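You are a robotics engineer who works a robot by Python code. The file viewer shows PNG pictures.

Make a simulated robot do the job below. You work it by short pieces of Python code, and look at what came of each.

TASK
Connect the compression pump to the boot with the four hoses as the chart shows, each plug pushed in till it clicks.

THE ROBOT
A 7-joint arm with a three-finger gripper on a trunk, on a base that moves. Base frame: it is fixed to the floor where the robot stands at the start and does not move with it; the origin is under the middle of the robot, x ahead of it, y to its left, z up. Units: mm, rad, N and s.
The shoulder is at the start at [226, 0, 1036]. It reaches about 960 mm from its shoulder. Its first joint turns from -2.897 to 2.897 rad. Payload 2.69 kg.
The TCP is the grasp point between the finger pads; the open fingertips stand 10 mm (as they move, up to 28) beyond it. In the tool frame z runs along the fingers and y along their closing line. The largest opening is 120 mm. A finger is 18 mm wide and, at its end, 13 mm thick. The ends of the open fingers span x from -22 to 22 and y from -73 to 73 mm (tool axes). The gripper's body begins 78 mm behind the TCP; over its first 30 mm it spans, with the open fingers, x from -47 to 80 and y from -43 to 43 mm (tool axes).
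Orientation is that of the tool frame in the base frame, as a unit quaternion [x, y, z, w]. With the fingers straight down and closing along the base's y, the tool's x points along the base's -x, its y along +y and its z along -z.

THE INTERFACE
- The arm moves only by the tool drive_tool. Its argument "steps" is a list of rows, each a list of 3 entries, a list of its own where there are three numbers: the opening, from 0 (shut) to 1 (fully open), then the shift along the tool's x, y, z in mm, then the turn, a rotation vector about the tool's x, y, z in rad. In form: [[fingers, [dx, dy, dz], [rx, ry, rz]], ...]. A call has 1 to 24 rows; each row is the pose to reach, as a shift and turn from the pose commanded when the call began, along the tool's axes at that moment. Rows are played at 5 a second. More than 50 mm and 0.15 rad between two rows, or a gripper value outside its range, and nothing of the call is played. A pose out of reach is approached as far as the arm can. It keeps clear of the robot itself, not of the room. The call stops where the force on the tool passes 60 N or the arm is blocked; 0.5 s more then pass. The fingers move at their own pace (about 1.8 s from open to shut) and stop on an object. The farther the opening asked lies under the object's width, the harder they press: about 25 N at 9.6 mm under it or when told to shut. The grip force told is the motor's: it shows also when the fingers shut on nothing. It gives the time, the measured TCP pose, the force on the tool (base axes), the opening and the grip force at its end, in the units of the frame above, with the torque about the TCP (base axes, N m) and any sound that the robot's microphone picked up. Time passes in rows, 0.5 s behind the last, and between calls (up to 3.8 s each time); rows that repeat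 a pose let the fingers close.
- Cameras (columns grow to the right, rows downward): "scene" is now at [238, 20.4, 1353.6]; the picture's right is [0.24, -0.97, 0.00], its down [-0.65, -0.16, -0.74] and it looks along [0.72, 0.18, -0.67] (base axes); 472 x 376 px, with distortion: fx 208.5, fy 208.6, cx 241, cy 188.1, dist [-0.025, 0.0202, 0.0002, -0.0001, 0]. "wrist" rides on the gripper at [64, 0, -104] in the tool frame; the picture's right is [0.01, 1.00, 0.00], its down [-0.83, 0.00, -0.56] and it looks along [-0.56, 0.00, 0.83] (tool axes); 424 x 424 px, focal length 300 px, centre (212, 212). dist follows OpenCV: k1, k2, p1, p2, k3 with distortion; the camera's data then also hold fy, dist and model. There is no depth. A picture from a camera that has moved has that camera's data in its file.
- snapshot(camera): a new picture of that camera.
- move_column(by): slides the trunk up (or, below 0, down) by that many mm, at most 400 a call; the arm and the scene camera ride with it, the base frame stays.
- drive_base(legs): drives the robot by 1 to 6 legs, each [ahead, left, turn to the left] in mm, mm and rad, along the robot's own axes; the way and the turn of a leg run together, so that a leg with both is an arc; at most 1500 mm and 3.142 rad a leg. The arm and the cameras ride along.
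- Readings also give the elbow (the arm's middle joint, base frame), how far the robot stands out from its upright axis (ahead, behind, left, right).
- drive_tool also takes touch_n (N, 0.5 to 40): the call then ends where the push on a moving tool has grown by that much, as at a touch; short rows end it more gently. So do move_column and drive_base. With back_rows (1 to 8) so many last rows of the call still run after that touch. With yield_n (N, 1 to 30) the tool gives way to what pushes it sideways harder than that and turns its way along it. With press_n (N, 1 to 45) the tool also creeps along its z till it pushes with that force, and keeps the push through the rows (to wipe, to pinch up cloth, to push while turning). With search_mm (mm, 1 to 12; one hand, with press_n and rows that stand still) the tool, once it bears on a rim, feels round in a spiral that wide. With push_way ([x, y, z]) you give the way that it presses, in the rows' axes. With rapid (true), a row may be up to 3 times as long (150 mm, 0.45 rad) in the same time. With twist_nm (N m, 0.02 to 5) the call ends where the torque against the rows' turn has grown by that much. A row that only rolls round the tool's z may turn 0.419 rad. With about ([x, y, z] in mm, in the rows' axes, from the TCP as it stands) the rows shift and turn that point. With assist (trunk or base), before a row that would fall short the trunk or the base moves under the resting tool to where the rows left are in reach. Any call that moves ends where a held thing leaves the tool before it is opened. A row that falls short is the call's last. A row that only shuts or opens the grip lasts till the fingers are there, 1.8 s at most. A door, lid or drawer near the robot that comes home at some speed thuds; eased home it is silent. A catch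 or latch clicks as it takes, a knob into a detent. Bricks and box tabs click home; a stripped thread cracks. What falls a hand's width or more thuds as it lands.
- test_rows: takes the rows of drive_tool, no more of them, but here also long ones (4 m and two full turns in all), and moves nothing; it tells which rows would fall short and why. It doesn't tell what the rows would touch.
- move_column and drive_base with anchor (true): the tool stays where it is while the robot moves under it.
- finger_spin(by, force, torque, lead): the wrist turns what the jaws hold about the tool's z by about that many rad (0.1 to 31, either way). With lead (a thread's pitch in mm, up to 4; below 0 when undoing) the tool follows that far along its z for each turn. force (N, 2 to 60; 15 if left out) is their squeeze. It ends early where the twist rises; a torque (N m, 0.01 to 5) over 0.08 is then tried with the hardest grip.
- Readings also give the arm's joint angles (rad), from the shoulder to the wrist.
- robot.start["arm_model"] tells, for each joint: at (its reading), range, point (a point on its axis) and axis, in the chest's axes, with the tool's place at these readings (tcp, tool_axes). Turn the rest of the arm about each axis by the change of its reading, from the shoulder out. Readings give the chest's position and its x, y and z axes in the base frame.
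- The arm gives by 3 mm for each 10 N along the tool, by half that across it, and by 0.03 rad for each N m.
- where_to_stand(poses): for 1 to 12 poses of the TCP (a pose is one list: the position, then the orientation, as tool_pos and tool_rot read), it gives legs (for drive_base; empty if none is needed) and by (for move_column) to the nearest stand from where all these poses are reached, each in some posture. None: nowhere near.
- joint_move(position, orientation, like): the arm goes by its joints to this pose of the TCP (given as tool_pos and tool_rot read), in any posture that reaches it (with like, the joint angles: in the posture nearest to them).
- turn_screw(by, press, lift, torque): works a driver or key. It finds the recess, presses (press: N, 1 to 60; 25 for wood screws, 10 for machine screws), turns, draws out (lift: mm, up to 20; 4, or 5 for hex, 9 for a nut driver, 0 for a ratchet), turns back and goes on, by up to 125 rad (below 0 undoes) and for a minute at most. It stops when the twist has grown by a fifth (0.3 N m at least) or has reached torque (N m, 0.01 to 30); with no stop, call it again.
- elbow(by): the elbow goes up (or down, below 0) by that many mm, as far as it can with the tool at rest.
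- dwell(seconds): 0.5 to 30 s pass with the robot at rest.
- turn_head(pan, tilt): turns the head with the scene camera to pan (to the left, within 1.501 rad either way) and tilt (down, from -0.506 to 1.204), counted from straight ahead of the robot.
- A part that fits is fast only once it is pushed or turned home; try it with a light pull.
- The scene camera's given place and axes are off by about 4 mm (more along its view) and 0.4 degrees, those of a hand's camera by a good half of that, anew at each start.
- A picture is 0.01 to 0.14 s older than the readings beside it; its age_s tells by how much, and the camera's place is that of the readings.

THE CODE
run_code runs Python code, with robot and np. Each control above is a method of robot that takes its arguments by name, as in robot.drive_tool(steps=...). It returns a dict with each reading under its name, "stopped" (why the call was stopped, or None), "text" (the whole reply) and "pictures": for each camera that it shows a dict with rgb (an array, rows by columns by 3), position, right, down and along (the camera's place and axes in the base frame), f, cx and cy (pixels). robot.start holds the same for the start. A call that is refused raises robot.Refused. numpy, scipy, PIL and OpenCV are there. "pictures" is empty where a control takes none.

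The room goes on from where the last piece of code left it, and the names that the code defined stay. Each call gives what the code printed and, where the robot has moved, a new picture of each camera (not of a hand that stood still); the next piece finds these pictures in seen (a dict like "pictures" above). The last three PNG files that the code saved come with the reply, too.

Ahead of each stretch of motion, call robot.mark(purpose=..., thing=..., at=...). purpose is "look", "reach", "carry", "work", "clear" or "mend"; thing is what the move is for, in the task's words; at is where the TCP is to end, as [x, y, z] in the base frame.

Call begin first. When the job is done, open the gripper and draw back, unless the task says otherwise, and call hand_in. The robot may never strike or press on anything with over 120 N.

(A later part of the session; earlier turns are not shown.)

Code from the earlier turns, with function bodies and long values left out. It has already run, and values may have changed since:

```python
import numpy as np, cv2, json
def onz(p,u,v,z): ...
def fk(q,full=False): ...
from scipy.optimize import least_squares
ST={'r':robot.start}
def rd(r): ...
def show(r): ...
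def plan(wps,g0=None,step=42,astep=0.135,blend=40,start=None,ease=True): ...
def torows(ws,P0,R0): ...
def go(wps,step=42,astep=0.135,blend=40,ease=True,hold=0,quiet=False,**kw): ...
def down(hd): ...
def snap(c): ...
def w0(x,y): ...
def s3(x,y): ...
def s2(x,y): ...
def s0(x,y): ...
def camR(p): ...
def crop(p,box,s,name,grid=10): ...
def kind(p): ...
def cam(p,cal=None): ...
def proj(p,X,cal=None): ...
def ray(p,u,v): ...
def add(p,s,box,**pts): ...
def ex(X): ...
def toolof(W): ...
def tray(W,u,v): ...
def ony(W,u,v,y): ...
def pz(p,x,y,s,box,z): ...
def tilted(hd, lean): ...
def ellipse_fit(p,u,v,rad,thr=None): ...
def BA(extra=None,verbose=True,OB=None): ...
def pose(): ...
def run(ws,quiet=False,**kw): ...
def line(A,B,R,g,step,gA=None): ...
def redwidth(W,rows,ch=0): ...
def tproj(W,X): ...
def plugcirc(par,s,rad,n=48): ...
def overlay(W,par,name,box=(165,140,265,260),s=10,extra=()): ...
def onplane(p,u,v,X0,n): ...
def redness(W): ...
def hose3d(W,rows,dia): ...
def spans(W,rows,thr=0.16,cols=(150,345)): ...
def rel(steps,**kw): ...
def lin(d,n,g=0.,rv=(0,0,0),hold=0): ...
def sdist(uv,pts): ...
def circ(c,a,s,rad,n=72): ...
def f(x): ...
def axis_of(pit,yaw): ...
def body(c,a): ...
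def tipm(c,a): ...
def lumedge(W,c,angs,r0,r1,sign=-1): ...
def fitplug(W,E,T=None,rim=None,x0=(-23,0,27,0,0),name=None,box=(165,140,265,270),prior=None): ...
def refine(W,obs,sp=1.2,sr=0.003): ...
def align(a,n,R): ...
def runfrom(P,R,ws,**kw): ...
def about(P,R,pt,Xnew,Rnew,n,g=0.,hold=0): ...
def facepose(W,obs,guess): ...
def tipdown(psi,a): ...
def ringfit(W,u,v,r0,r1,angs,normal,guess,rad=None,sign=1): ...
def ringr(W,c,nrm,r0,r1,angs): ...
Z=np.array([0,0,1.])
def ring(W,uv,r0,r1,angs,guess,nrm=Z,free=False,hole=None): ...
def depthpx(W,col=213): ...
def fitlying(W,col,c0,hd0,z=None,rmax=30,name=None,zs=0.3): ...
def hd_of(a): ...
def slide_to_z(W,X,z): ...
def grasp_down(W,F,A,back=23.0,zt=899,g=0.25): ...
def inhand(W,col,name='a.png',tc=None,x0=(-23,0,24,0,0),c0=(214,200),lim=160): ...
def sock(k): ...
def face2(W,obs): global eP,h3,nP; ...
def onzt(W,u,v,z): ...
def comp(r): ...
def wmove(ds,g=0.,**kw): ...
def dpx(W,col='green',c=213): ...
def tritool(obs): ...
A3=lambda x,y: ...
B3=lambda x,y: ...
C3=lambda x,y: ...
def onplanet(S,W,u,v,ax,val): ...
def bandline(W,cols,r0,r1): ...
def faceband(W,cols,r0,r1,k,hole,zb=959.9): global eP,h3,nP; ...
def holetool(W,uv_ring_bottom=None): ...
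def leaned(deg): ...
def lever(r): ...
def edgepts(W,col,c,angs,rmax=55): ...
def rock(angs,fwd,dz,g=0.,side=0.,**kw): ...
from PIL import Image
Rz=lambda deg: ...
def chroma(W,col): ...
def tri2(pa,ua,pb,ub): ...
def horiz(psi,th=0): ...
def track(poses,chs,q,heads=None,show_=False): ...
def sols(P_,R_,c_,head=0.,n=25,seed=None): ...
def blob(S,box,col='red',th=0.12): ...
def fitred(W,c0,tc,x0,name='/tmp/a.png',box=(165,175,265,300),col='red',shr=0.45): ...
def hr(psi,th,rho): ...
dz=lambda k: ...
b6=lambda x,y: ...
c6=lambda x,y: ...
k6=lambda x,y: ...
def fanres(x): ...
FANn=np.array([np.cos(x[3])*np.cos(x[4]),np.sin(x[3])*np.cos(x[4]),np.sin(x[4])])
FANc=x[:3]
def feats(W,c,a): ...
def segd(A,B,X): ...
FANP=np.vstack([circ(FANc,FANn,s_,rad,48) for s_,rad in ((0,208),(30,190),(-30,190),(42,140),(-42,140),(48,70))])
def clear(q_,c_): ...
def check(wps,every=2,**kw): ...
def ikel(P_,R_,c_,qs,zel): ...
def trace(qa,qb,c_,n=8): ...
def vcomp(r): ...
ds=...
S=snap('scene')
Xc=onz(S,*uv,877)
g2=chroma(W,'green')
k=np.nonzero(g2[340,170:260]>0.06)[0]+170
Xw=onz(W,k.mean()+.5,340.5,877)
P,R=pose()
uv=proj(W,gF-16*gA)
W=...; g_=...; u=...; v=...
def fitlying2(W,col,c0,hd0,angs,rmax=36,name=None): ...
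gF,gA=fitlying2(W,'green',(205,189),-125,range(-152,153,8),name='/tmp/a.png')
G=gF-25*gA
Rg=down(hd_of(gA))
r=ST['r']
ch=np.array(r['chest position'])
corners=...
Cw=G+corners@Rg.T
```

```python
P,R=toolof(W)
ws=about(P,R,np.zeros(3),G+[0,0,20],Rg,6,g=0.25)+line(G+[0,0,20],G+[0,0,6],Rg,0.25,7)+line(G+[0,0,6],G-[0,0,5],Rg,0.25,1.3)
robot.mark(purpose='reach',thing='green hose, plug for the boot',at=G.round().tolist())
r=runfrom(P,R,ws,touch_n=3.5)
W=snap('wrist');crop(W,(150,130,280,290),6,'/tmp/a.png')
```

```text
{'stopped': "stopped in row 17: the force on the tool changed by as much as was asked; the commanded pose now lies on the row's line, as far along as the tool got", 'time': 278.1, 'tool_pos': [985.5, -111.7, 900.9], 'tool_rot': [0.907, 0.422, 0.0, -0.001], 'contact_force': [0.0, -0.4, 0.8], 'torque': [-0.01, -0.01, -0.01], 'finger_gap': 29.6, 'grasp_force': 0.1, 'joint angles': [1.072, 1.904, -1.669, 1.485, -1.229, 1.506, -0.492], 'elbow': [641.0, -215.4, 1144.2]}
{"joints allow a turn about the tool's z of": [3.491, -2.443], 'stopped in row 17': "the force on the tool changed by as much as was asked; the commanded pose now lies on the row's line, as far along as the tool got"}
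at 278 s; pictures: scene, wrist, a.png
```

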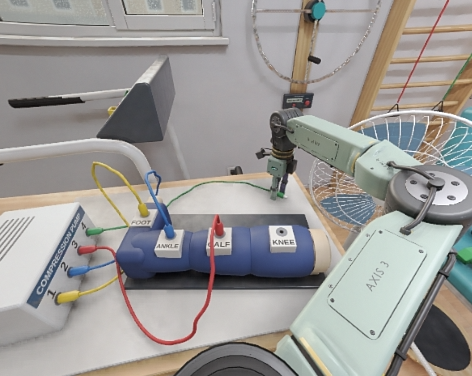

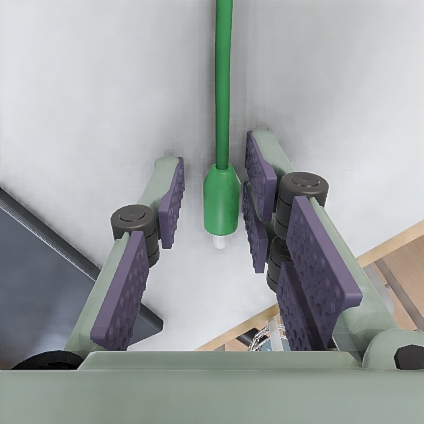

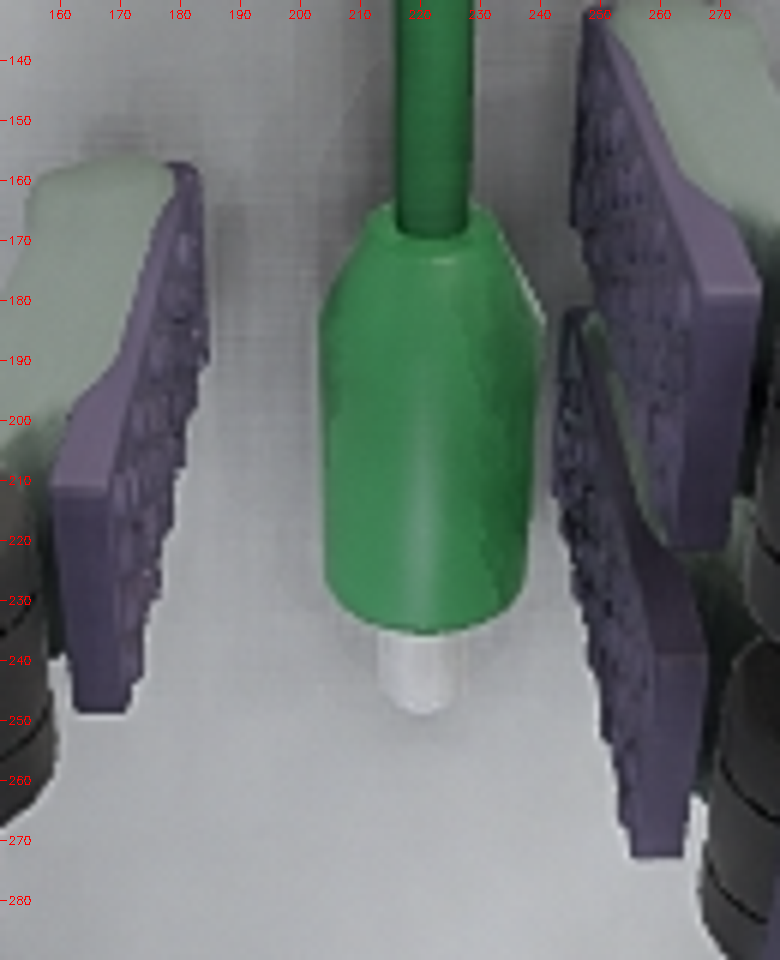

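```python
r=rel([[0.25,[0,3.5,0],[0,0,0]],[0.19,[0,3.5,1.4],[0,0,0]]]+[[0,[0,3.5,2.7],[0,0,0]]]*3)
W=snap('wrist');crop(W,(185,155,245,255),10,'/tmp/a.png')
KNEE=np.array([726,-48.5,1007.]);a=axis_of(0.01,0);TIP=np.array([-39.5,-0.3,22.7])
ch=np.array(r['chest position']);qn=np.array(r['joint angles']);P,R=pose()
def tiptrace(qa,qb,n=10):
    for t in np.linspace(0,1,n+1):
        q_=qa+(qb-qa)*t;p,Rt,pts,_=fk(q_,True);print('  ',(p+ch).round(),'tip',(p+ch+Rt@TIP).round(),'z',Rt[:,2].round(2),'el',(pts[3]+ch).round(),'wr',(pts[5]+ch).round(),clear(q_,ch))
for L,RLf in ((np.array([850,-25,1070.]),horiz(48,80)),):
    wl=[(P+[0,12,45],R,0),(np.array([940,-45,1020.]),horiz(49,87),0),(L,RLf,0)]
    check(wl,blend=30,step=38)
    ws=plan(wl,blend=30,step=38);o=track([(w[0],w[1]) for w in ws],[ch]*len(ws),qn);qa=o[-1][0]
    Rf=tipdown(47,a);H=KNEE+32*Z-Rf@TIP;print(H)
    qb,e,el=ikel(H,Rf,ch,np.array([2.4,2.0,-1.8,2.4,0.5,0.96,-2.1]),1190);print(qb.round(2),e,el)
    tiptrace(qa,qb)
```

```text
{'stopped': None, 'time': 279.2, 'tool_pos': [988.1, -113.7, 900.3], 'tool_rot': [0.906, 0.422, 0.0, 0.002], 'contact_force': [-0.3, -0.4, 7.6], 'torque': [-0.03, 0.02, 0.02], 'finger_gap': 17.7, 'grasp_force': 25.2, 'joint angles': [1.065, 1.899, -1.674, 1.47, -1.234, 1.508, -0.499], 'elbow': [640.1, -214.0, 1144.8]}
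{'mean force': [-0.02, -0.8, 7.92], "joints allow a turn about the tool's z of": [3.491, -2.443]}
8 rows; every row is in reach
   [ 988. -109.  920.] [ 1.07  1.93 -1.65  1.46 -1.21  1.53 -0.5 ] 0.0 [ 640. -209. 1156.] {'fan': (52, 'hand'), 'red': (134, 'up'), 'leg': (106, 'up')}
   [966. -76. 980.] [ 1.11  2.01 -1.55  1.53 -1.12  1.58 -0.42] 0.0 [ 624. -204. 1188.] {'fan': (87, 'hand'), 'red': (139, 'up'), 'leg': (129, 'up')}
   [ 925.  -43. 1027.] [ 1.21  2.08 -1.42  1.67 -1.03  1.59 -0.33] 0.0 [ 590. -208. 1214.] {'fan': (131, 'hand'), 'red': (145, 'up'), 'leg': (153, 'up')}
   [ 864.  -28. 1062.] [ 1.41  2.09 -1.22  1.85 -0.93  1.57 -0.25] 0.0 [ 529. -227. 1222.] {'fan': (162, 'hand'), 'red': (146, 'up'), 'leg': (134, 'hand')}
   [ 850.  -25. 1070.] [ 1.45  2.08 -1.17  1.89 -0.91  1.57 -0.24] 0.0 [ 516. -230. 1222.] {'fan': (171, 'hand'), 'red': (141, 'hand'), 'leg': (132, 'hand')}
[ 711.00820226  -65.01661856 1078.72502123]
[ 2.47  2.02 -1.59  2.39  0.53  0.99 -1.97] 3.4002236419501225e-06 [ 214.61108095 -158.70366588 1190.0001272 ]
   [ 850.  -25. 1070.] tip [ 826.  -51. 1041.] z [ 0.12  0.13 -0.98] el [ 516. -230. 1222.] wr [ 823.  -55. 1302.] {'fan': (171, 'hand'), 'red': (141, 'hand'), 'leg': (132, 'hand')}
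   [ 820.  -27. 1050.] tip [ 798.  -51. 1019.] z [ 0.05  0.26 -0.97] el [ 486. -237. 1219.] wr [ 809.  -87. 1278.] {'fan': (161, 'hand'), 'red': (127, 'hand'), 'leg': (105, 'hand')}
   [ 793.  -25. 1037.] tip [ 771.  -47. 1003.] z [ 0.    0.39 -0.92] el [ 454. -241. 1216.] wr [ 792. -118. 1254.] {'fan': (157, 'hand'), 'red': (119, 'hand'), 'leg': (79, 'hand')}
   [ 768.  -21. 1030.] tip [748. -39. 993.] z [-0.01  0.53 -0.85] el [ 423. -243. 1213.] wr [ 771. -146. 1230.] {'fan': (145, 'fore'), 'red': (115, 'hand'), 'leg': (60, 'hand')}
   [ 748.  -17. 1029.] tip [730. -28. 988.] z [ 0.01  0.66 -0.76] el [ 391. -240. 1210.] wr [ 746. -171. 1207.] {'fan': (136, 'fore'), 'red': (116, 'hand'), 'leg': (49, 'hand')}
   [ 734.  -14. 1032.] tip [719. -18. 990.] z [ 0.07  0.76 -0.64] el [ 359. -235. 1206.] wr [ 717. -193. 1184.] {'fan': (141, 'fore'), 'red': (120, 'hand'), 'leg': (46, 'hand')}
   [ 724.  -13. 1040.] tip [713. -11. 996.] z [ 0.16  0.84 -0.52] el [ 328. -226. 1203.] wr [ 687. -211. 1161.] {'fan': (152, 'fore'), 'red': (126, 'hand'), 'leg': (39, 'hand')}
   [ 718.  -17. 1050.] tip [ 713.   -9. 1005.] z [ 0.27  0.88 -0.38] el [ 297. -214. 1200.] wr [ 654. -225. 1140.] {'fan': (170, 'fore'), 'red': (135, 'hand'), 'leg': (38, 'hand')}
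   [ 715.  -27. 1060.] tip [ 716.  -14. 1017.] z [ 0.41  0.88 -0.25] el [ 268. -198. 1197.] wr [ 620. -234. 1119.] {'fan': (196, 'fore'), 'red': (146, 'hand'), 'leg': (42, 'hand')}
   [ 714.  -43. 1071.] tip [ 722.  -27. 1029.] z [ 0.55  0.83 -0.12] el [ 240. -180. 1193.] wr [ 585. -238. 1100.] {'fan': (212, 'hand'), 'red': (146, 'up'), 'leg': (49, 'hand')}
   [ 711.  -65. 1079.] tip [ 726.  -48. 1039.] z [ 0.68  0.73 -0.01] el [ 215. -159. 1190.] wr [ 550. -237. 1081.] {'fan': (219, 'hand'), 'red': (146, 'up'), 'leg': (52, 'hand')}
at 279 s; pictures: scene, wrist, a.png
```

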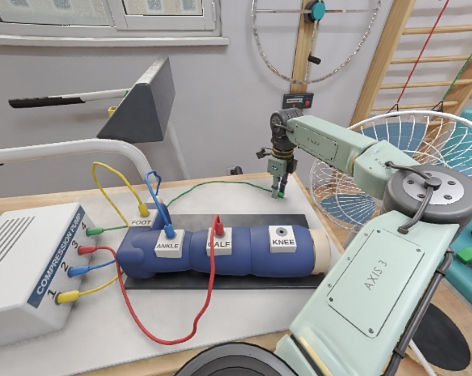

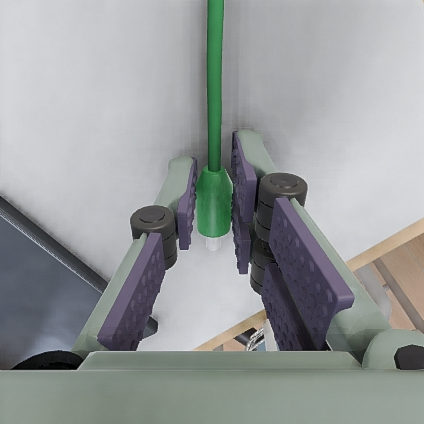

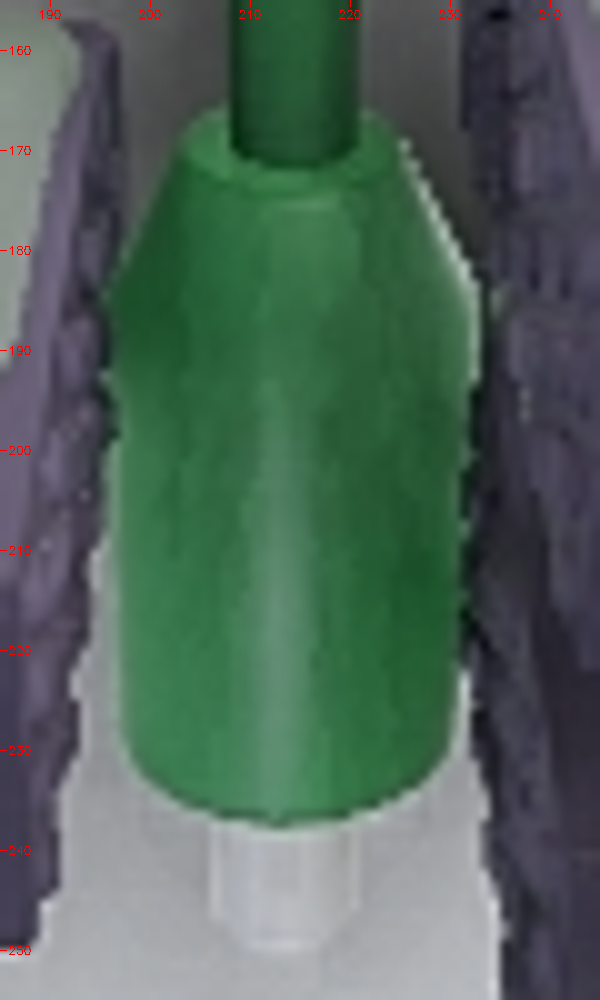

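```python
a=axis_of(np.radians(1.2),np.radians(-0.5));TIP=np.array([-40.6,-0.3,22.9])
Rf=tipdown(47,a);H=KNEE+30*Z-Rf@TIP;print(H)
wps=[(P+[0,12,48],R,0),(np.array([905,-45,1050.]),horiz(48,72),0),(np.array([770,-55,1092.]),horiz(47,28),0),(H,Rf,0)]
check(wps,blend=30,step=36)
print([(w[0]+w[1]@TIP).round().tolist() for w in plan(wps,blend=30,step=36)])
```

```text
[ 710.92428722  -64.58402232 1078.07173128]
16 rows; every row is in reach
   [ 988. -109.  919.] [ 1.07  1.93 -1.65  1.46 -1.21  1.53 -0.5 ] 0.0 [ 640. -209. 1156.] {'fan': (51, 'hand'), 'red': (134, 'up'), 'leg': (106, 'up')}
   [964. -86. 978.] [ 1.16  1.99 -1.52  1.56 -1.12  1.54 -0.44] 0.0 [ 609. -217. 1180.] {'fan': (72, 'hand'), 'red': (141, 'up'), 'leg': (132, 'up')}
   [ 924.  -58. 1026.] [ 1.33  2.   -1.35  1.73 -1.02  1.48 -0.36] 0.0 [ 558. -236. 1190.] {'fan': (106, 'hand'), 'red': (146, 'up'), 'leg': (143, 'hand')}
   [ 879.  -47. 1058.] [ 1.54  1.9  -1.16  1.91 -0.96  1.38 -0.33] 0.0 [ 490. -263. 1165.] {'fan': (124, 'hand'), 'red': (146, 'up'), 'leg': (120, 'hand')}
   [ 834.  -50. 1072.] [ 1.73  1.71 -1.04  2.08 -0.92  1.27 -0.35] 0.0 [ 420. -283. 1103.] {'fan': (139, 'hand'), 'red': (146, 'up'), 'leg': (97, 'hand')}
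   [ 788.  -54. 1086.] [ 1.89  1.49 -0.96  2.21 -0.86  1.2  -0.4 ] 0.0 [ 361. -281. 1026.] {'fan': (168, 'hand'), 'red': (146, 'up'), 'leg': (92, 'hand')}
   [ 751.  -58. 1087.] [ 2.02  1.23 -0.95  2.31 -0.81  1.15 -0.48] 0.0 [ 322. -254.  934.] {'fan': (194, 'hand'), 'red': (146, 'up'), 'leg': (76, 'hand')}
   [ 718.  -63. 1080.] [ 2.14  0.95 -1.    2.38 -0.76  1.14 -0.59] 0.0 [ 307. -201.  840.] {'fan': (214, 'hand'), 'red': (146, 'up'), 'leg': (56, 'hand')}
   [ 711.  -65. 1078.] [ 2.17  0.89 -1.01  2.39 -0.75  1.15 -0.61] 0.0 [ 307. -186.  820.] {'fan': (219, 'hand'), 'red': (146, 'up'), 'leg': (53, 'hand')}
[[962.0, -140.0, 896.0], [955.0, -130.0, 928.0], [939.0, -115.0, 951.0], [920.0, -99.0, 973.0], [902.0, -84.0, 995.0], [881.0, -70.0, 1014.0], [861.0, -66.0, 1020.0], [842.0, -64.0, 1023.0], [823.0, -62.0, 1028.0], [804.0, -59.0, 1034.0], [786.0, -56.0, 1040.0], [769.0, -54.0, 1044.0], [756.0, -52.0, 1042.0], [744.0, -50.0, 1039.0], [732.0, -49.0, 1038.0], [726.0, -49.0, 1037.0]]
at 279 s; pictures: scene, wrist
```

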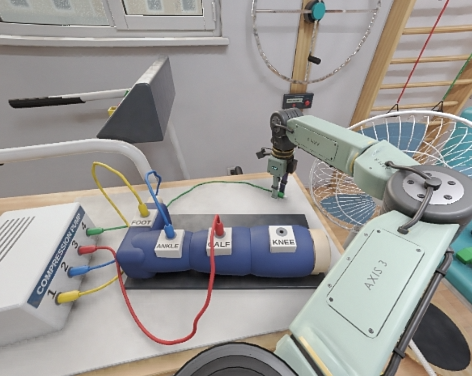

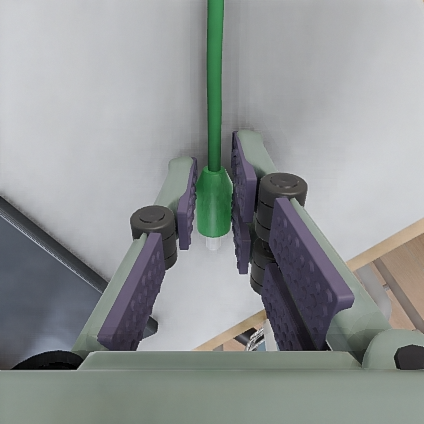

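```python
robot.mark(purpose='carry',thing='green plug to the KNEE socket',at=H.round().tolist())
r=go(wps,blend=30,step=36,hold=2)
W=snap('wrist');S=snap('scene')
Image.fromarray(W['rgb']).resize((848,848),Image.LANCZOS).save('/tmp/w.png');Image.fromarray(S['rgb']).resize((944,752),Image.LANCZOS).save('/tmp/s.png')
print(proj(W,KNEE))
```

```text
{'stopped': None, 'time': 283.1, 'tool_pos': [712.8, -64.7, 1076.1], 'tool_rot': [0.656, 0.287, 0.642, -0.275], 'contact_force': [0.8, 0.9, -0.4], 'torque': [0.0, 0.06, 0.03], 'finger_gap': 17.7, 'grasp_force': 24.6, 'joint angles': [2.077, 0.787, -0.916, 2.395, -0.836, 1.236, -0.529], 'elbow': [339.0, -177.6, 796.1]}
{'mean force': [0.02, 0.01, -0.69], "joints allow a turn about the tool's z of": [0.0, -2.618]}
[209.95795313 281.21323542]
at 283 s; pictures: scene, wrist, w.png, s.png
```

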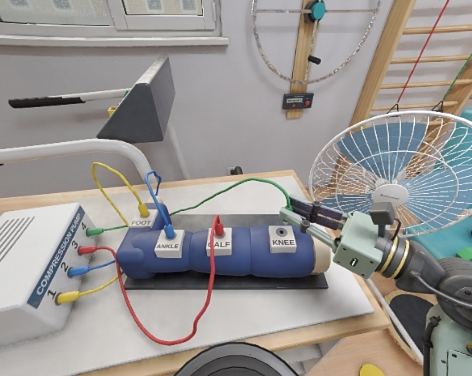

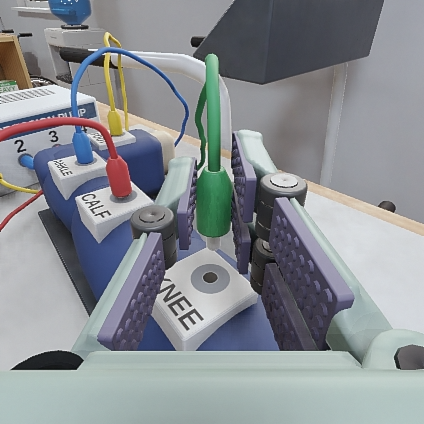

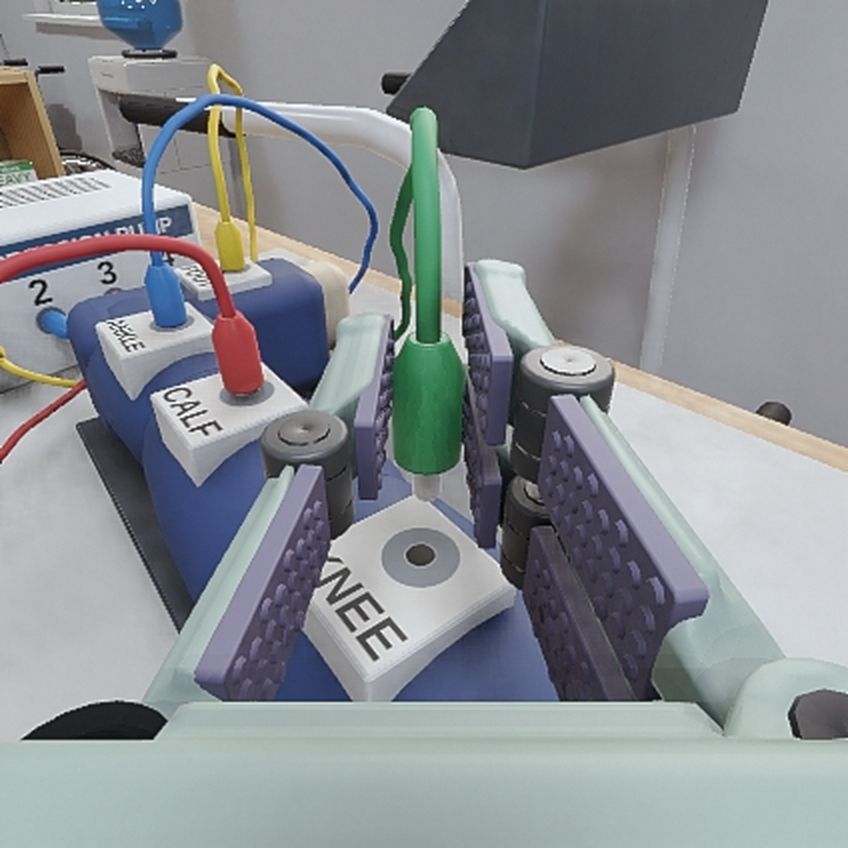

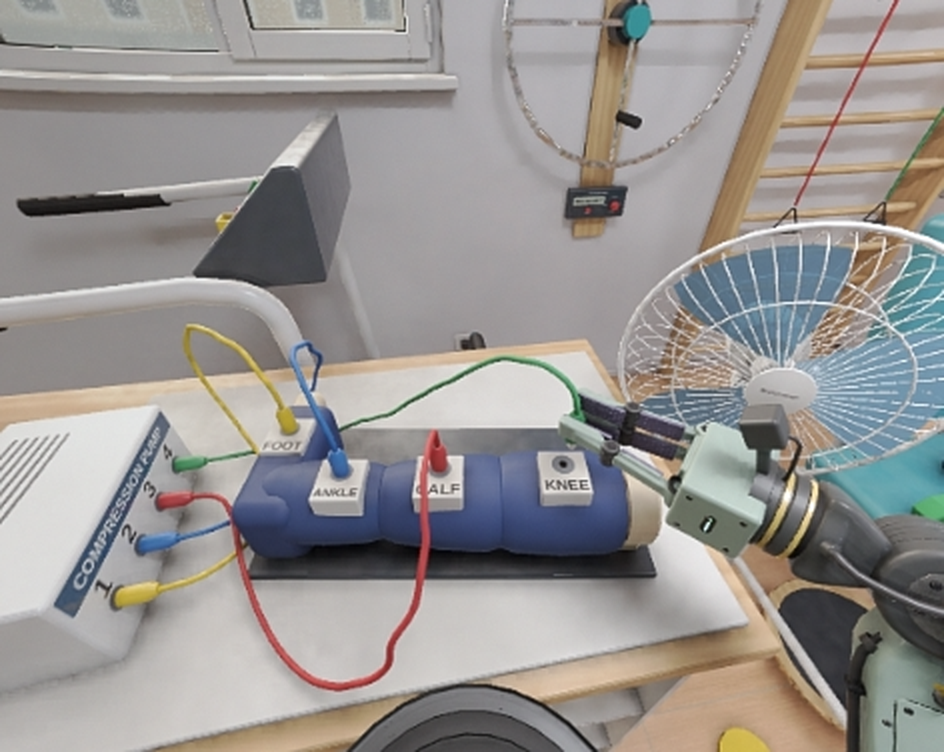

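```python
W=snap('wrist');P,R=toolof(W);print(P,pose()[0])
X=ring(W,(210.2,278.5),11,24,list(range(0,360,12)),KNEE,nrm=Z,hole=(210.0,277.5))
print('in tool',(R.T@(X-P)).round(1))
X2=ring(W,(210.2,278.5),11,24,list(range(0,360,12)),KNEE,nrm=Z,free=True)
crop(W,(180,155,250,305),7,'/tmp/a.png')
crop(W,(55,100,155,220),9,'/tmp/b.png')
Rn=align(a,-Z,R);ws=about(P,R,TIP,X-22*Z,Rn,8)
print(robot.test_rows(steps=torows(ws,P,R))['text'])
```

```text
[ 711.66925986  -66.07464942 1075.82194331] [ 712.23462993  -65.38732471 1075.96097165]
ring [ 727.6  -47.1 1007.5] [0.3 0.3 0.4] tilt [0. 0.] rms 0.53
in tool [-67.7  -1.7  26.3]
ring [ 727.6  -47.1 1007.4] [0.4 0.5 0.7] tilt [-0.003  0.002] rms 0.38
every row is in reach
at 283 s; pictures: scene, wrist, a.png, b.png
```

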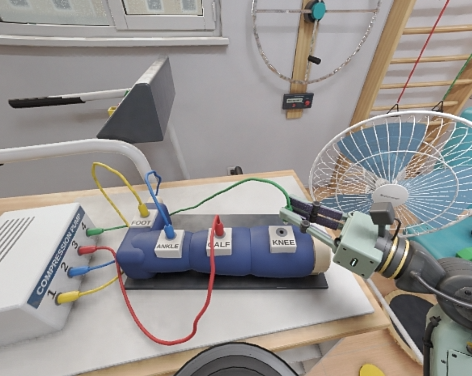

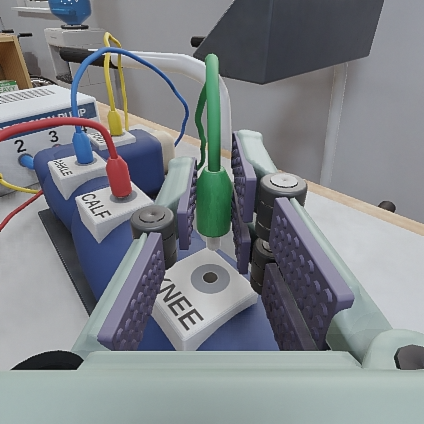

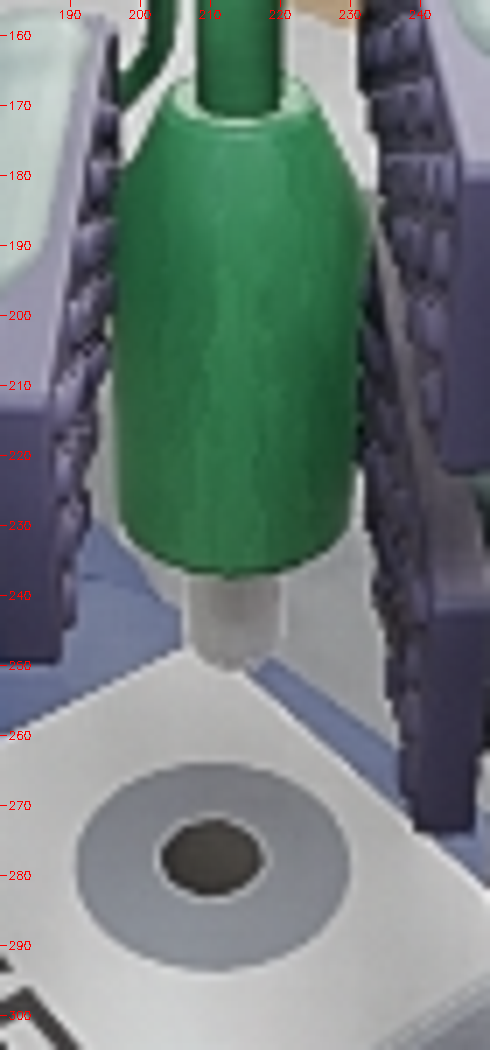

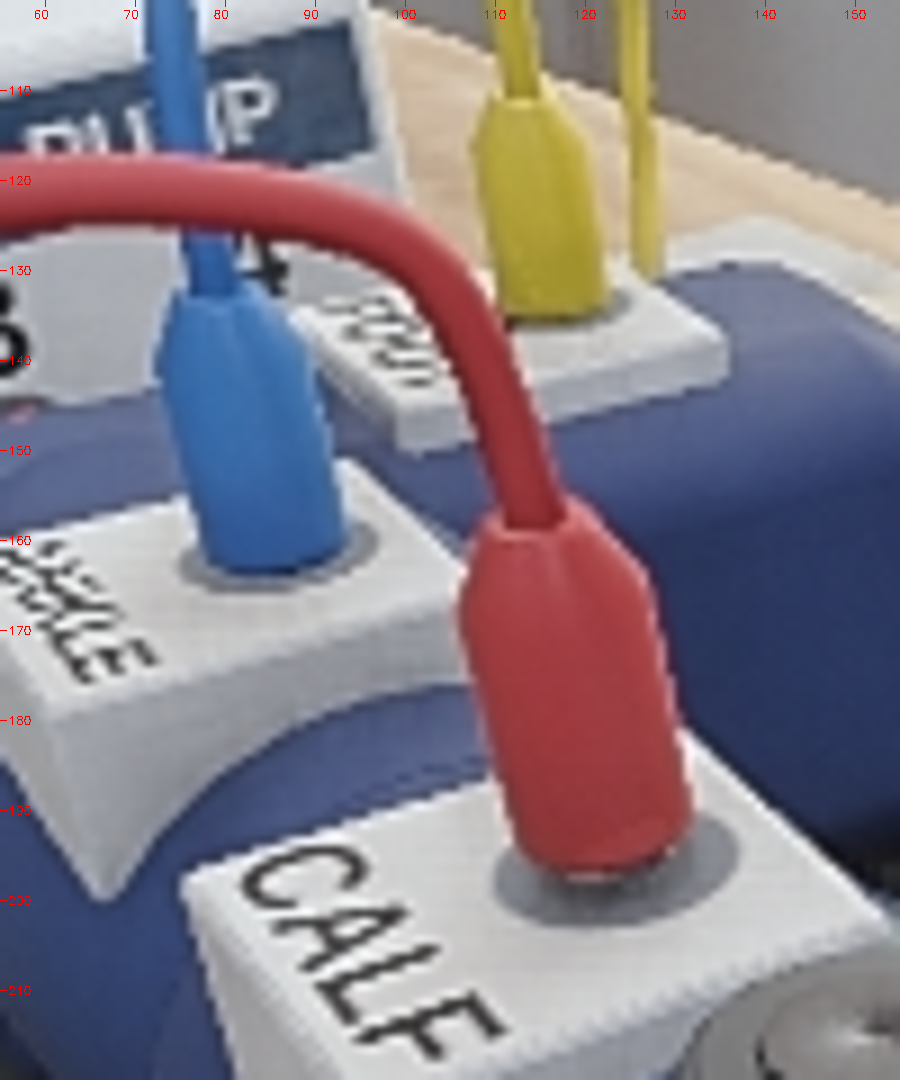

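```python
Xh=P+R@np.array([-67.7,-1.65,26.3]);KNEE=Xh.copy()
W_calf1=W
ws=about(P,R,TIP,Xh+3.5*Z,Rn,4,hold=1)
robot.mark(purpose='work',thing='green plug into the KNEE socket',at=(Xh-14*Z-Rn@TIP).round().tolist())
r=runfrom(P,R,ws)
W=snap('wrist');crop(W,(180,205,250,275),13,'/tmp/a.png');crop(W,(45,70,155,190),8.5,'/tmp/b.png')
P,R=toolof(W);print(proj(W,Xh),proj(W,P+R@TIP),proj(W,P+R@TIP-3.5*Z))
```

```text
{'stopped': None, 'time': 284.9, 'tool_pos': [711.6, -61.3, 1051.5], 'tool_rot': [0.654, 0.286, 0.643, -0.279], 'contact_force': [-1.6, 0.6, -0.9], 'torque': [0.04, 0.03, -0.01], 'finger_gap': 17.7, 'grasp_force': 24.8, 'joint angles': [1.944, 0.576, -0.773, 2.414, -0.963, 1.41, -0.454], 'elbow': [386.1, -140.1, 745.4]}
{"joints allow a turn about the tool's z of": [0.349, -2.618]}
[216.80897997 254.65007795] [212.96832165 247.69275369] [212.91271883 252.44155836]
at 285 s; pictures: scene, wrist, a.png, b.png
```

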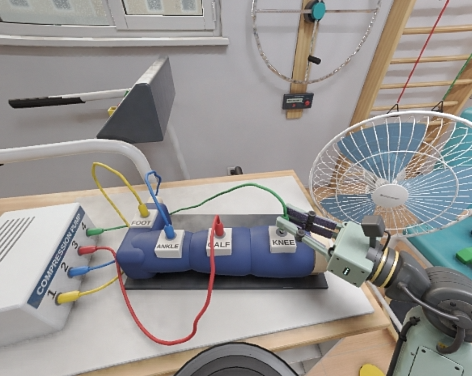

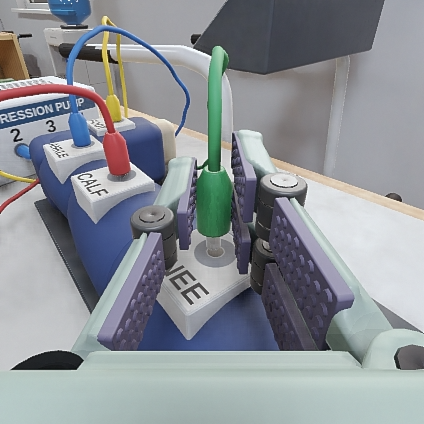

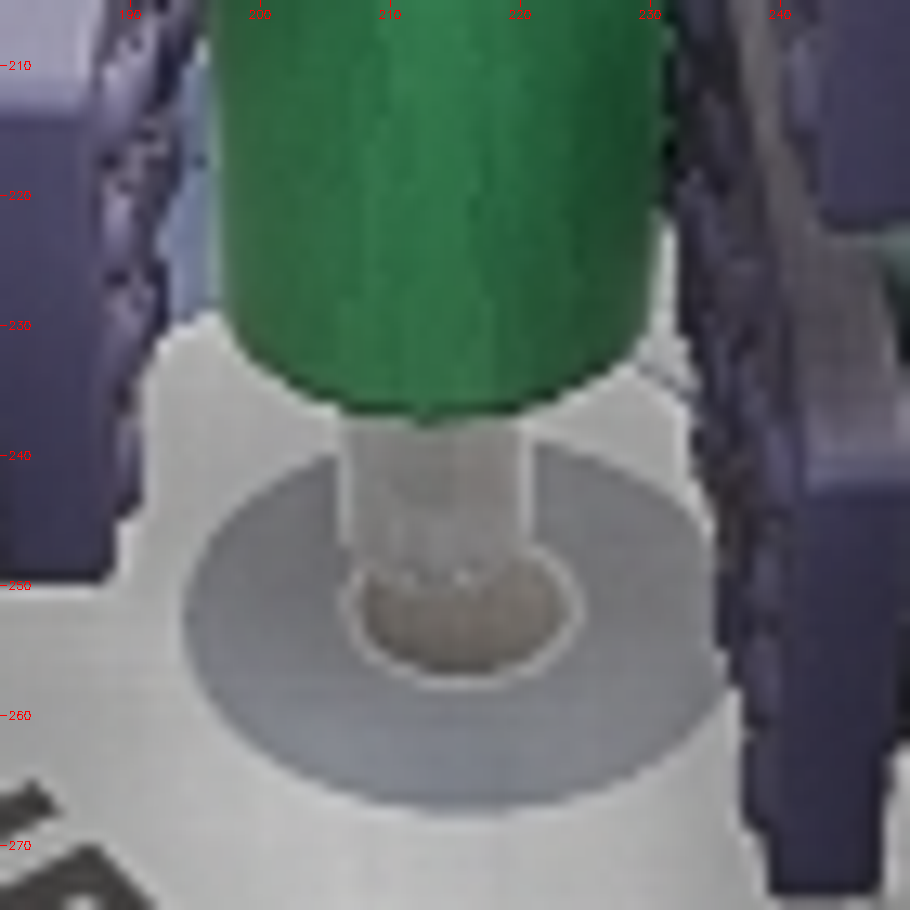

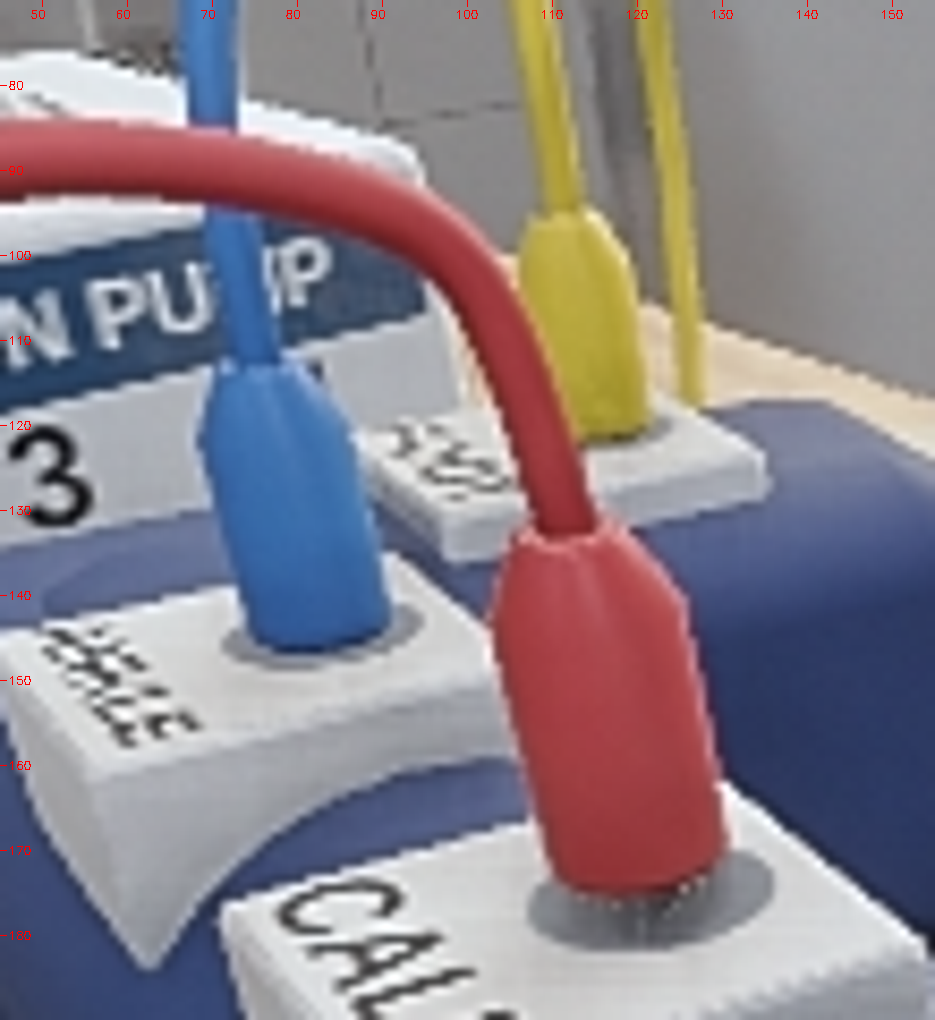

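```python
X=ring(W,(215.8,252.5),13,27,list(range(-125,61,8)),KNEE,nrm=Z,hole=(215.8,251.5))
ht=R.T@(X-P);print('hole in tool',ht.round(1),'tip',TIP)
dv=X-(P+R@TIP);print(dv.round(1))
off=R@np.array([0,1.3,0.6]);off[2]=0
ds=[off-k*Z for k in (1,2.5,4,6,8,10,12,14,16,18,20,21.7,21.7,21.7)]
r=wmove(ds,touch_n=20);print(vcomp(r),r['elbow'])
W=snap('wrist');crop(W,(180,185,250,265),12,'/tmp/a.png');crop(W,(45,50,155,170),8.5,'/tmp/b.png')
```

```text
ring [ 727.9  -45.9 1008.3] [0.5 0.5 0.7] tilt [0. 0.] rms 0.51
hole in tool [-44.5   1.2  23.7] tip [-40.6  -0.3  22.9]
[ 1.6 -0.5 -3.9]
None [713.3, -62.1, 1033.8] 17.7 [0.15, -0.23, -0.01] axial 0.9 side 2.9 up 14.9 heard snap
F [ 2.7  1.2 14.9] heard snap [396.1, -119.5, 732.7]
at 288 s; pictures: scene, wrist, a.png, b.png
```

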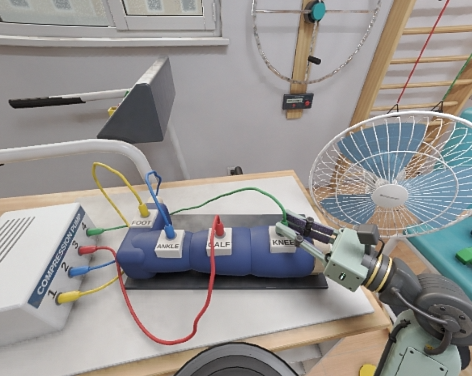

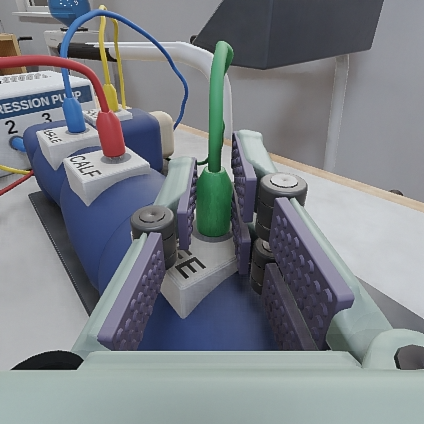

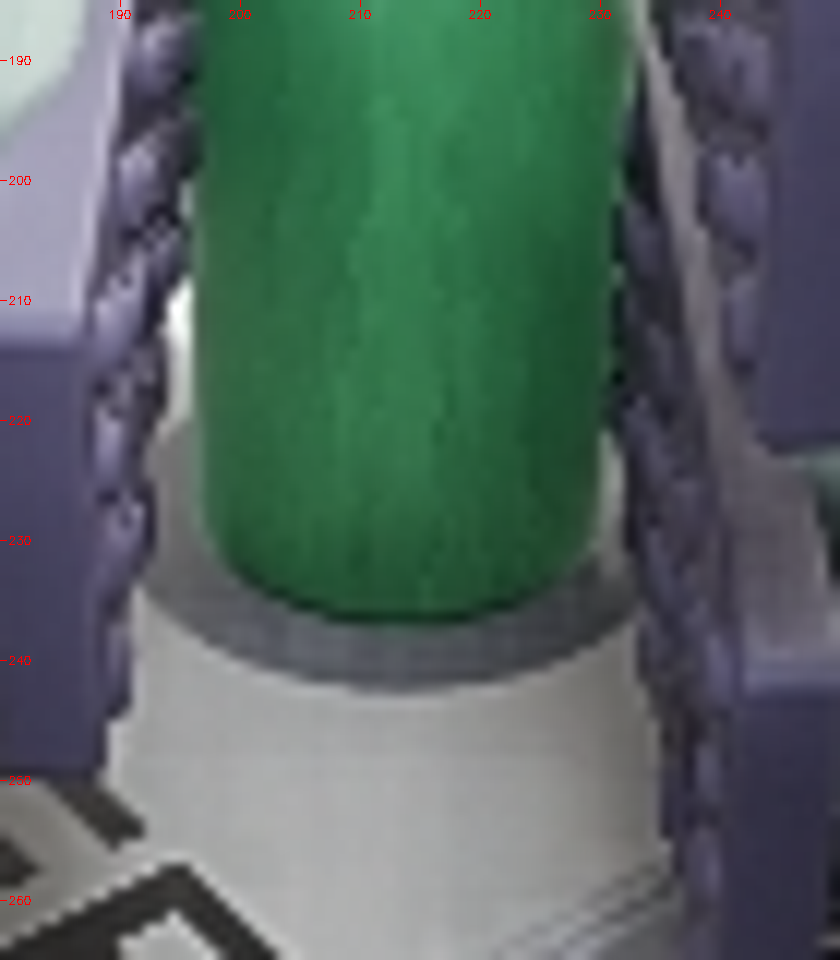

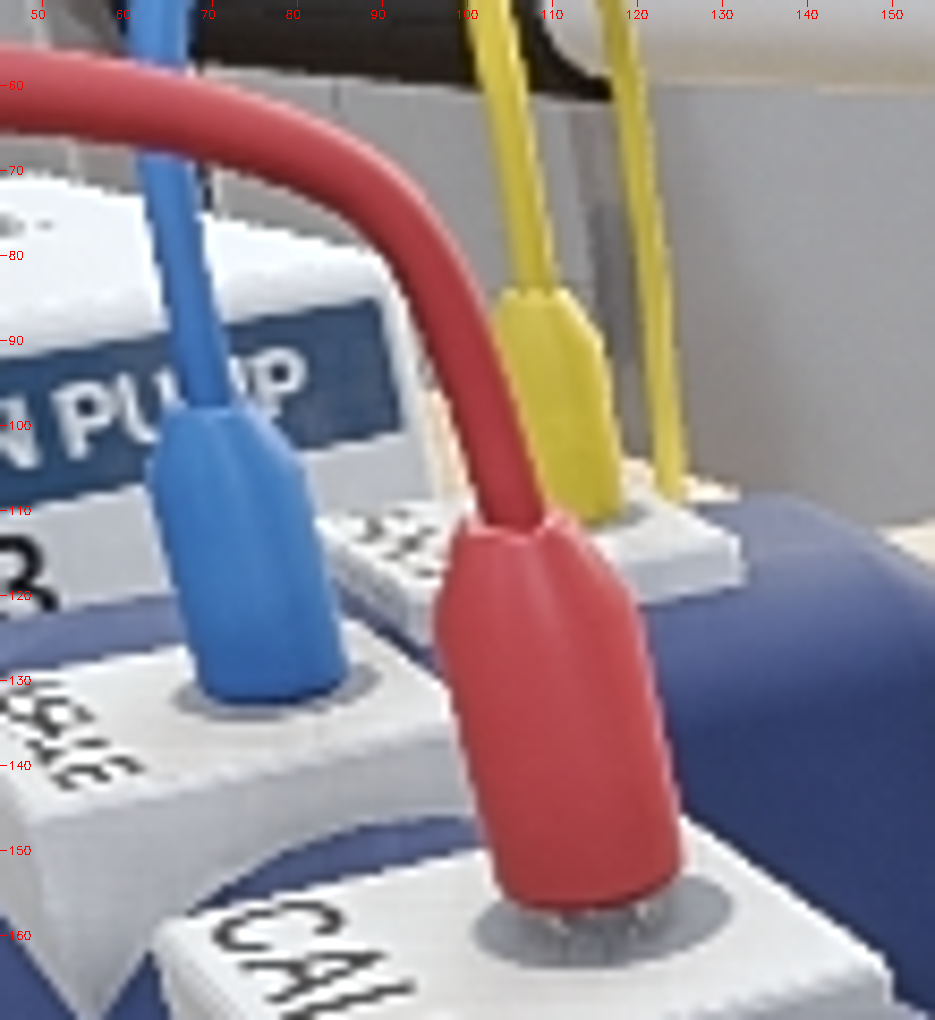

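```python
robot.mark(purpose='work',thing='green plug in KNEE: light pull to check',at=[713,-62,1035])
r=wmove([2.5*Z,4.6*Z,6.2*Z,6.2*Z,6.2*Z]);print(vcomp(r))
W=snap('wrist');crop(W,(180,185,250,265),8,'/tmp/a.png')
if r.get('heard') is None:
    r=wmove([-2.5*Z,-4.2*Z,-4.2*Z]);print(vcomp(r))
    P,R=pose();robot.mark(purpose='clear',thing='green plug in KNEE',at=(P-45*R[:,2]+35*Z).round().tolist())
    r=rel([[0.,(R.T@(1.8*Z)).round(2).tolist(),[0,0,0]],[0.25,(R.T@(3*Z)).round(2).tolist(),[0,0,0]]])
    W=snap('wrist');crop(W,(180,185,250,265),8,'/tmp/b.png')
S=snap('scene');crop(S,(130,160,330,290),5,'/tmp/s.png')
print(tri2(W_calf1,(123.5,196.3),S,(219.3,233.5)),onz(W_calf1,123.5,196.3,1002))
```

```text
None [714.9, -62.1, 1032.8] 17.7 [-0.06, 0.2, 0.01] axial 3.0 side -0.7 up -10.3 heard None
F [ -1.1   2.8 -10.3] heard None
None [714.7, -62.3, 1032.6] 17.7 [0.05, 0.01, 0.04] axial 0.3 side -2.7 up 6.7 heard None
F [-2.7 -0.1  6.7] heard None
{'stopped': None, 'time': 290.6, 'tool_pos': [713.9, -62.3, 1035.3], 'tool_rot': [0.652, 0.288, 0.644, -0.278], 'contact_force': [0.3, 0.7, -0.3], 'torque': [0.02, 0.02, -0.02], 'finger_gap': 30.4, 'grasp_force': 0.1, 'joint angles': [1.953, 0.518, -0.792, 2.41, -0.991, 1.452, -0.489], 'elbow': [397.6, -123.3, 730.9]}
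{"joints allow a turn about the tool's z of": [0.524, -2.618]}
(array([ 739.6,   80.6, 1001.5]), np.float64(0.4)) [ 739.5   80.  1002. ]
at 291 s; pictures: scene, wrist, a.png, b.png, s.png
```

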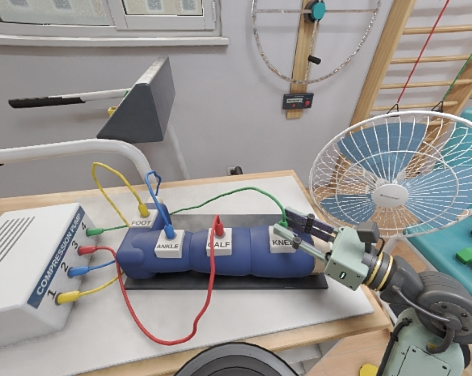

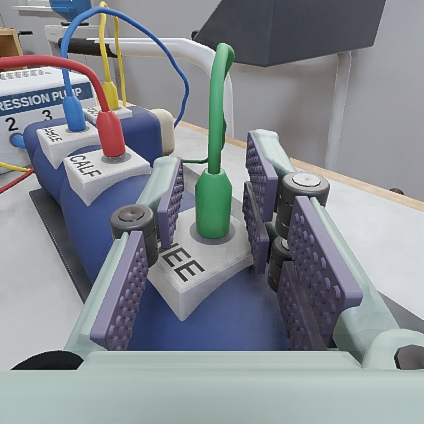

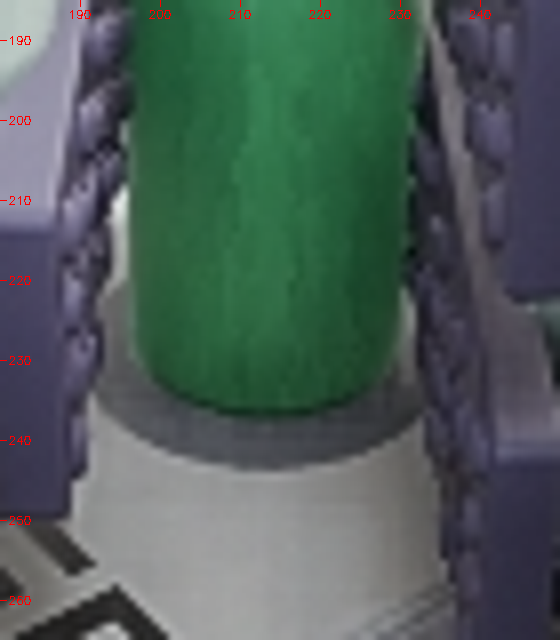

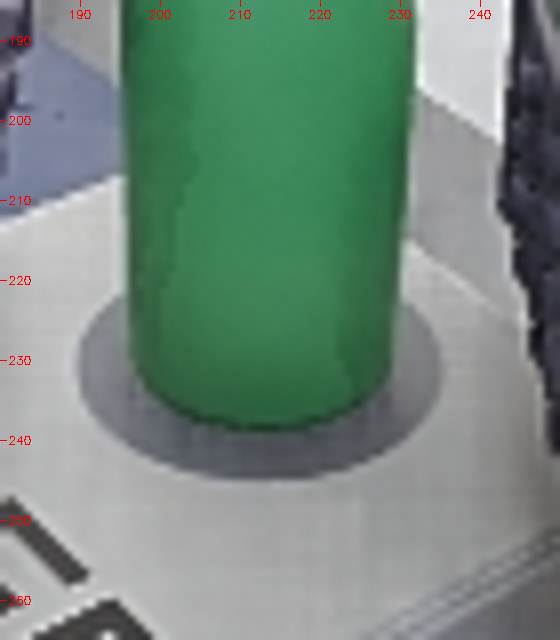

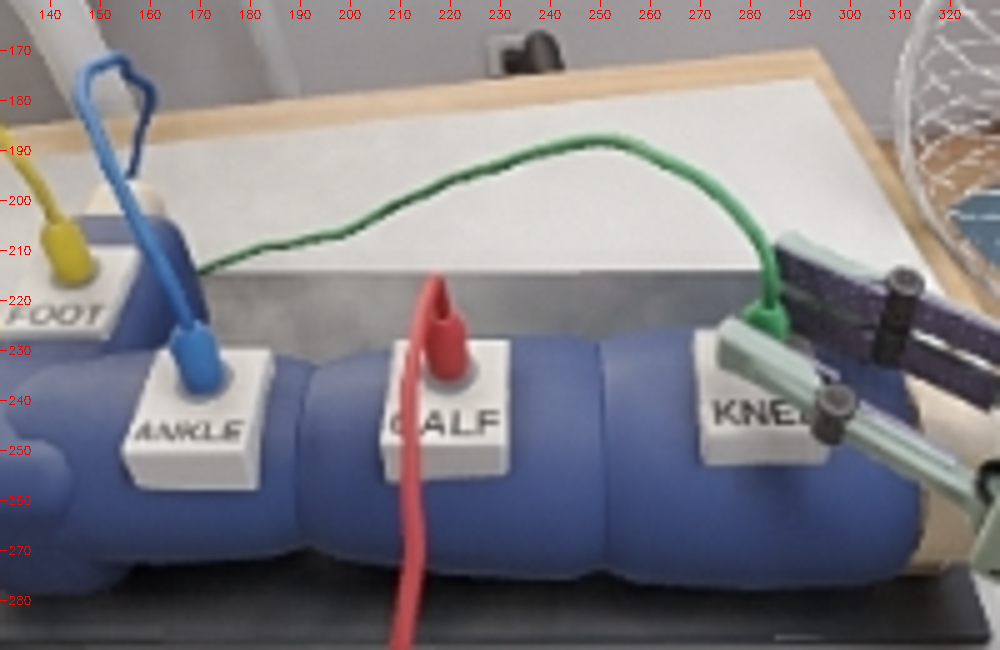

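```python
P,R=pose()
Rc=horiz(47,6)
wps=[(P-35*R[:,2]+3*Z,R,0.25),(P-80*R[:,2]+6*Z,Rc,0.26)]
check(wps,step=30,blend=15)
r=go(wps,step=30,blend=15)
assert not r['stopped']
robot.mark(purpose='mend',thing='red plug standing proud in CALF',at=[728,68,1032])
r=rd(robot.drive_base(legs=[[-12,125,0]]));show(r);print(r['robot x, y, heading'],r['chest position'])
W=snap('wrist');S=snap('scene')
Image.fromarray(W['rgb']).resize((848,848),Image.LANCZOS).save('/tmp/w.png');Image.fromarray(S['rgb']).resize((944,752),Image.LANCZOS).save('/tmp/s.png')
CALF=np.array([739.6,80.5,1002.]);print(proj(W,CALF))
```

```text
4 rows; every row is in reach
   [ 704.  -73. 1037.] [ 1.97  0.53 -0.77  2.38 -0.95  1.48 -0.5 ] 0.0 [ 389. -126.  736.] {'fan': (220, 'hand'), 'red': (143, 'up'), 'leg': (22, 'hand')}
   [ 668. -112. 1042.] [ 2.03  0.63 -0.7   2.29 -0.85  1.58 -0.51] 0.0 [ 365. -147.  758.] {'fan': (231, 'hand'), 'red': (145, 'up'), 'leg': (61, 'hand')}
   [ 660. -121. 1043.] [ 2.04  0.65 -0.68  2.27 -0.83  1.61 -0.51] 0.0 [ 359. -153.  765.] {'fan': (234, 'hand'), 'red': (146, 'up'), 'leg': (70, 'hand')}
{'stopped': None, 'time': 291.9, 'tool_pos': [659.5, -121.9, 1040.9], 'tool_rot': [0.683, 0.295, 0.613, -0.267], 'contact_force': [-0.7, -0.5, 0.3], 'torque': [-0.02, -0.03, -0.02], 'finger_gap': 30.4, 'grasp_force': 0.0, 'joint angles': [1.986, 0.627, -0.628, 2.269, -0.843, 1.635, -0.483], 'elbow': [369.5, -151.2, 758.0]}
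{"joints allow a turn about the tool's z of": [0.0, -2.618]}
{'stopped': None, 'time': 293.9, 'tool_pos': [647.3, 8.5, 1041.6], 'tool_rot': [0.682, 0.294, 0.614, -0.266], 'contact_force': [0.7, -0.1, -0.4], 'torque': [0.0, 0.04, -0.01], 'finger_gap': 30.4, 'grasp_force': 0.0, 'joint angles': [1.932, 0.606, -0.567, 2.271, -0.859, 1.663, -0.457], 'elbow': [373.8, -18.6, 755.5]}
[209.7, 203.4, -0.008] [336.3, 201.6, 1033.2]
[235.47855395 156.45841805]
at 294 s; pictures: scene, wrist, w.png, s.png
```

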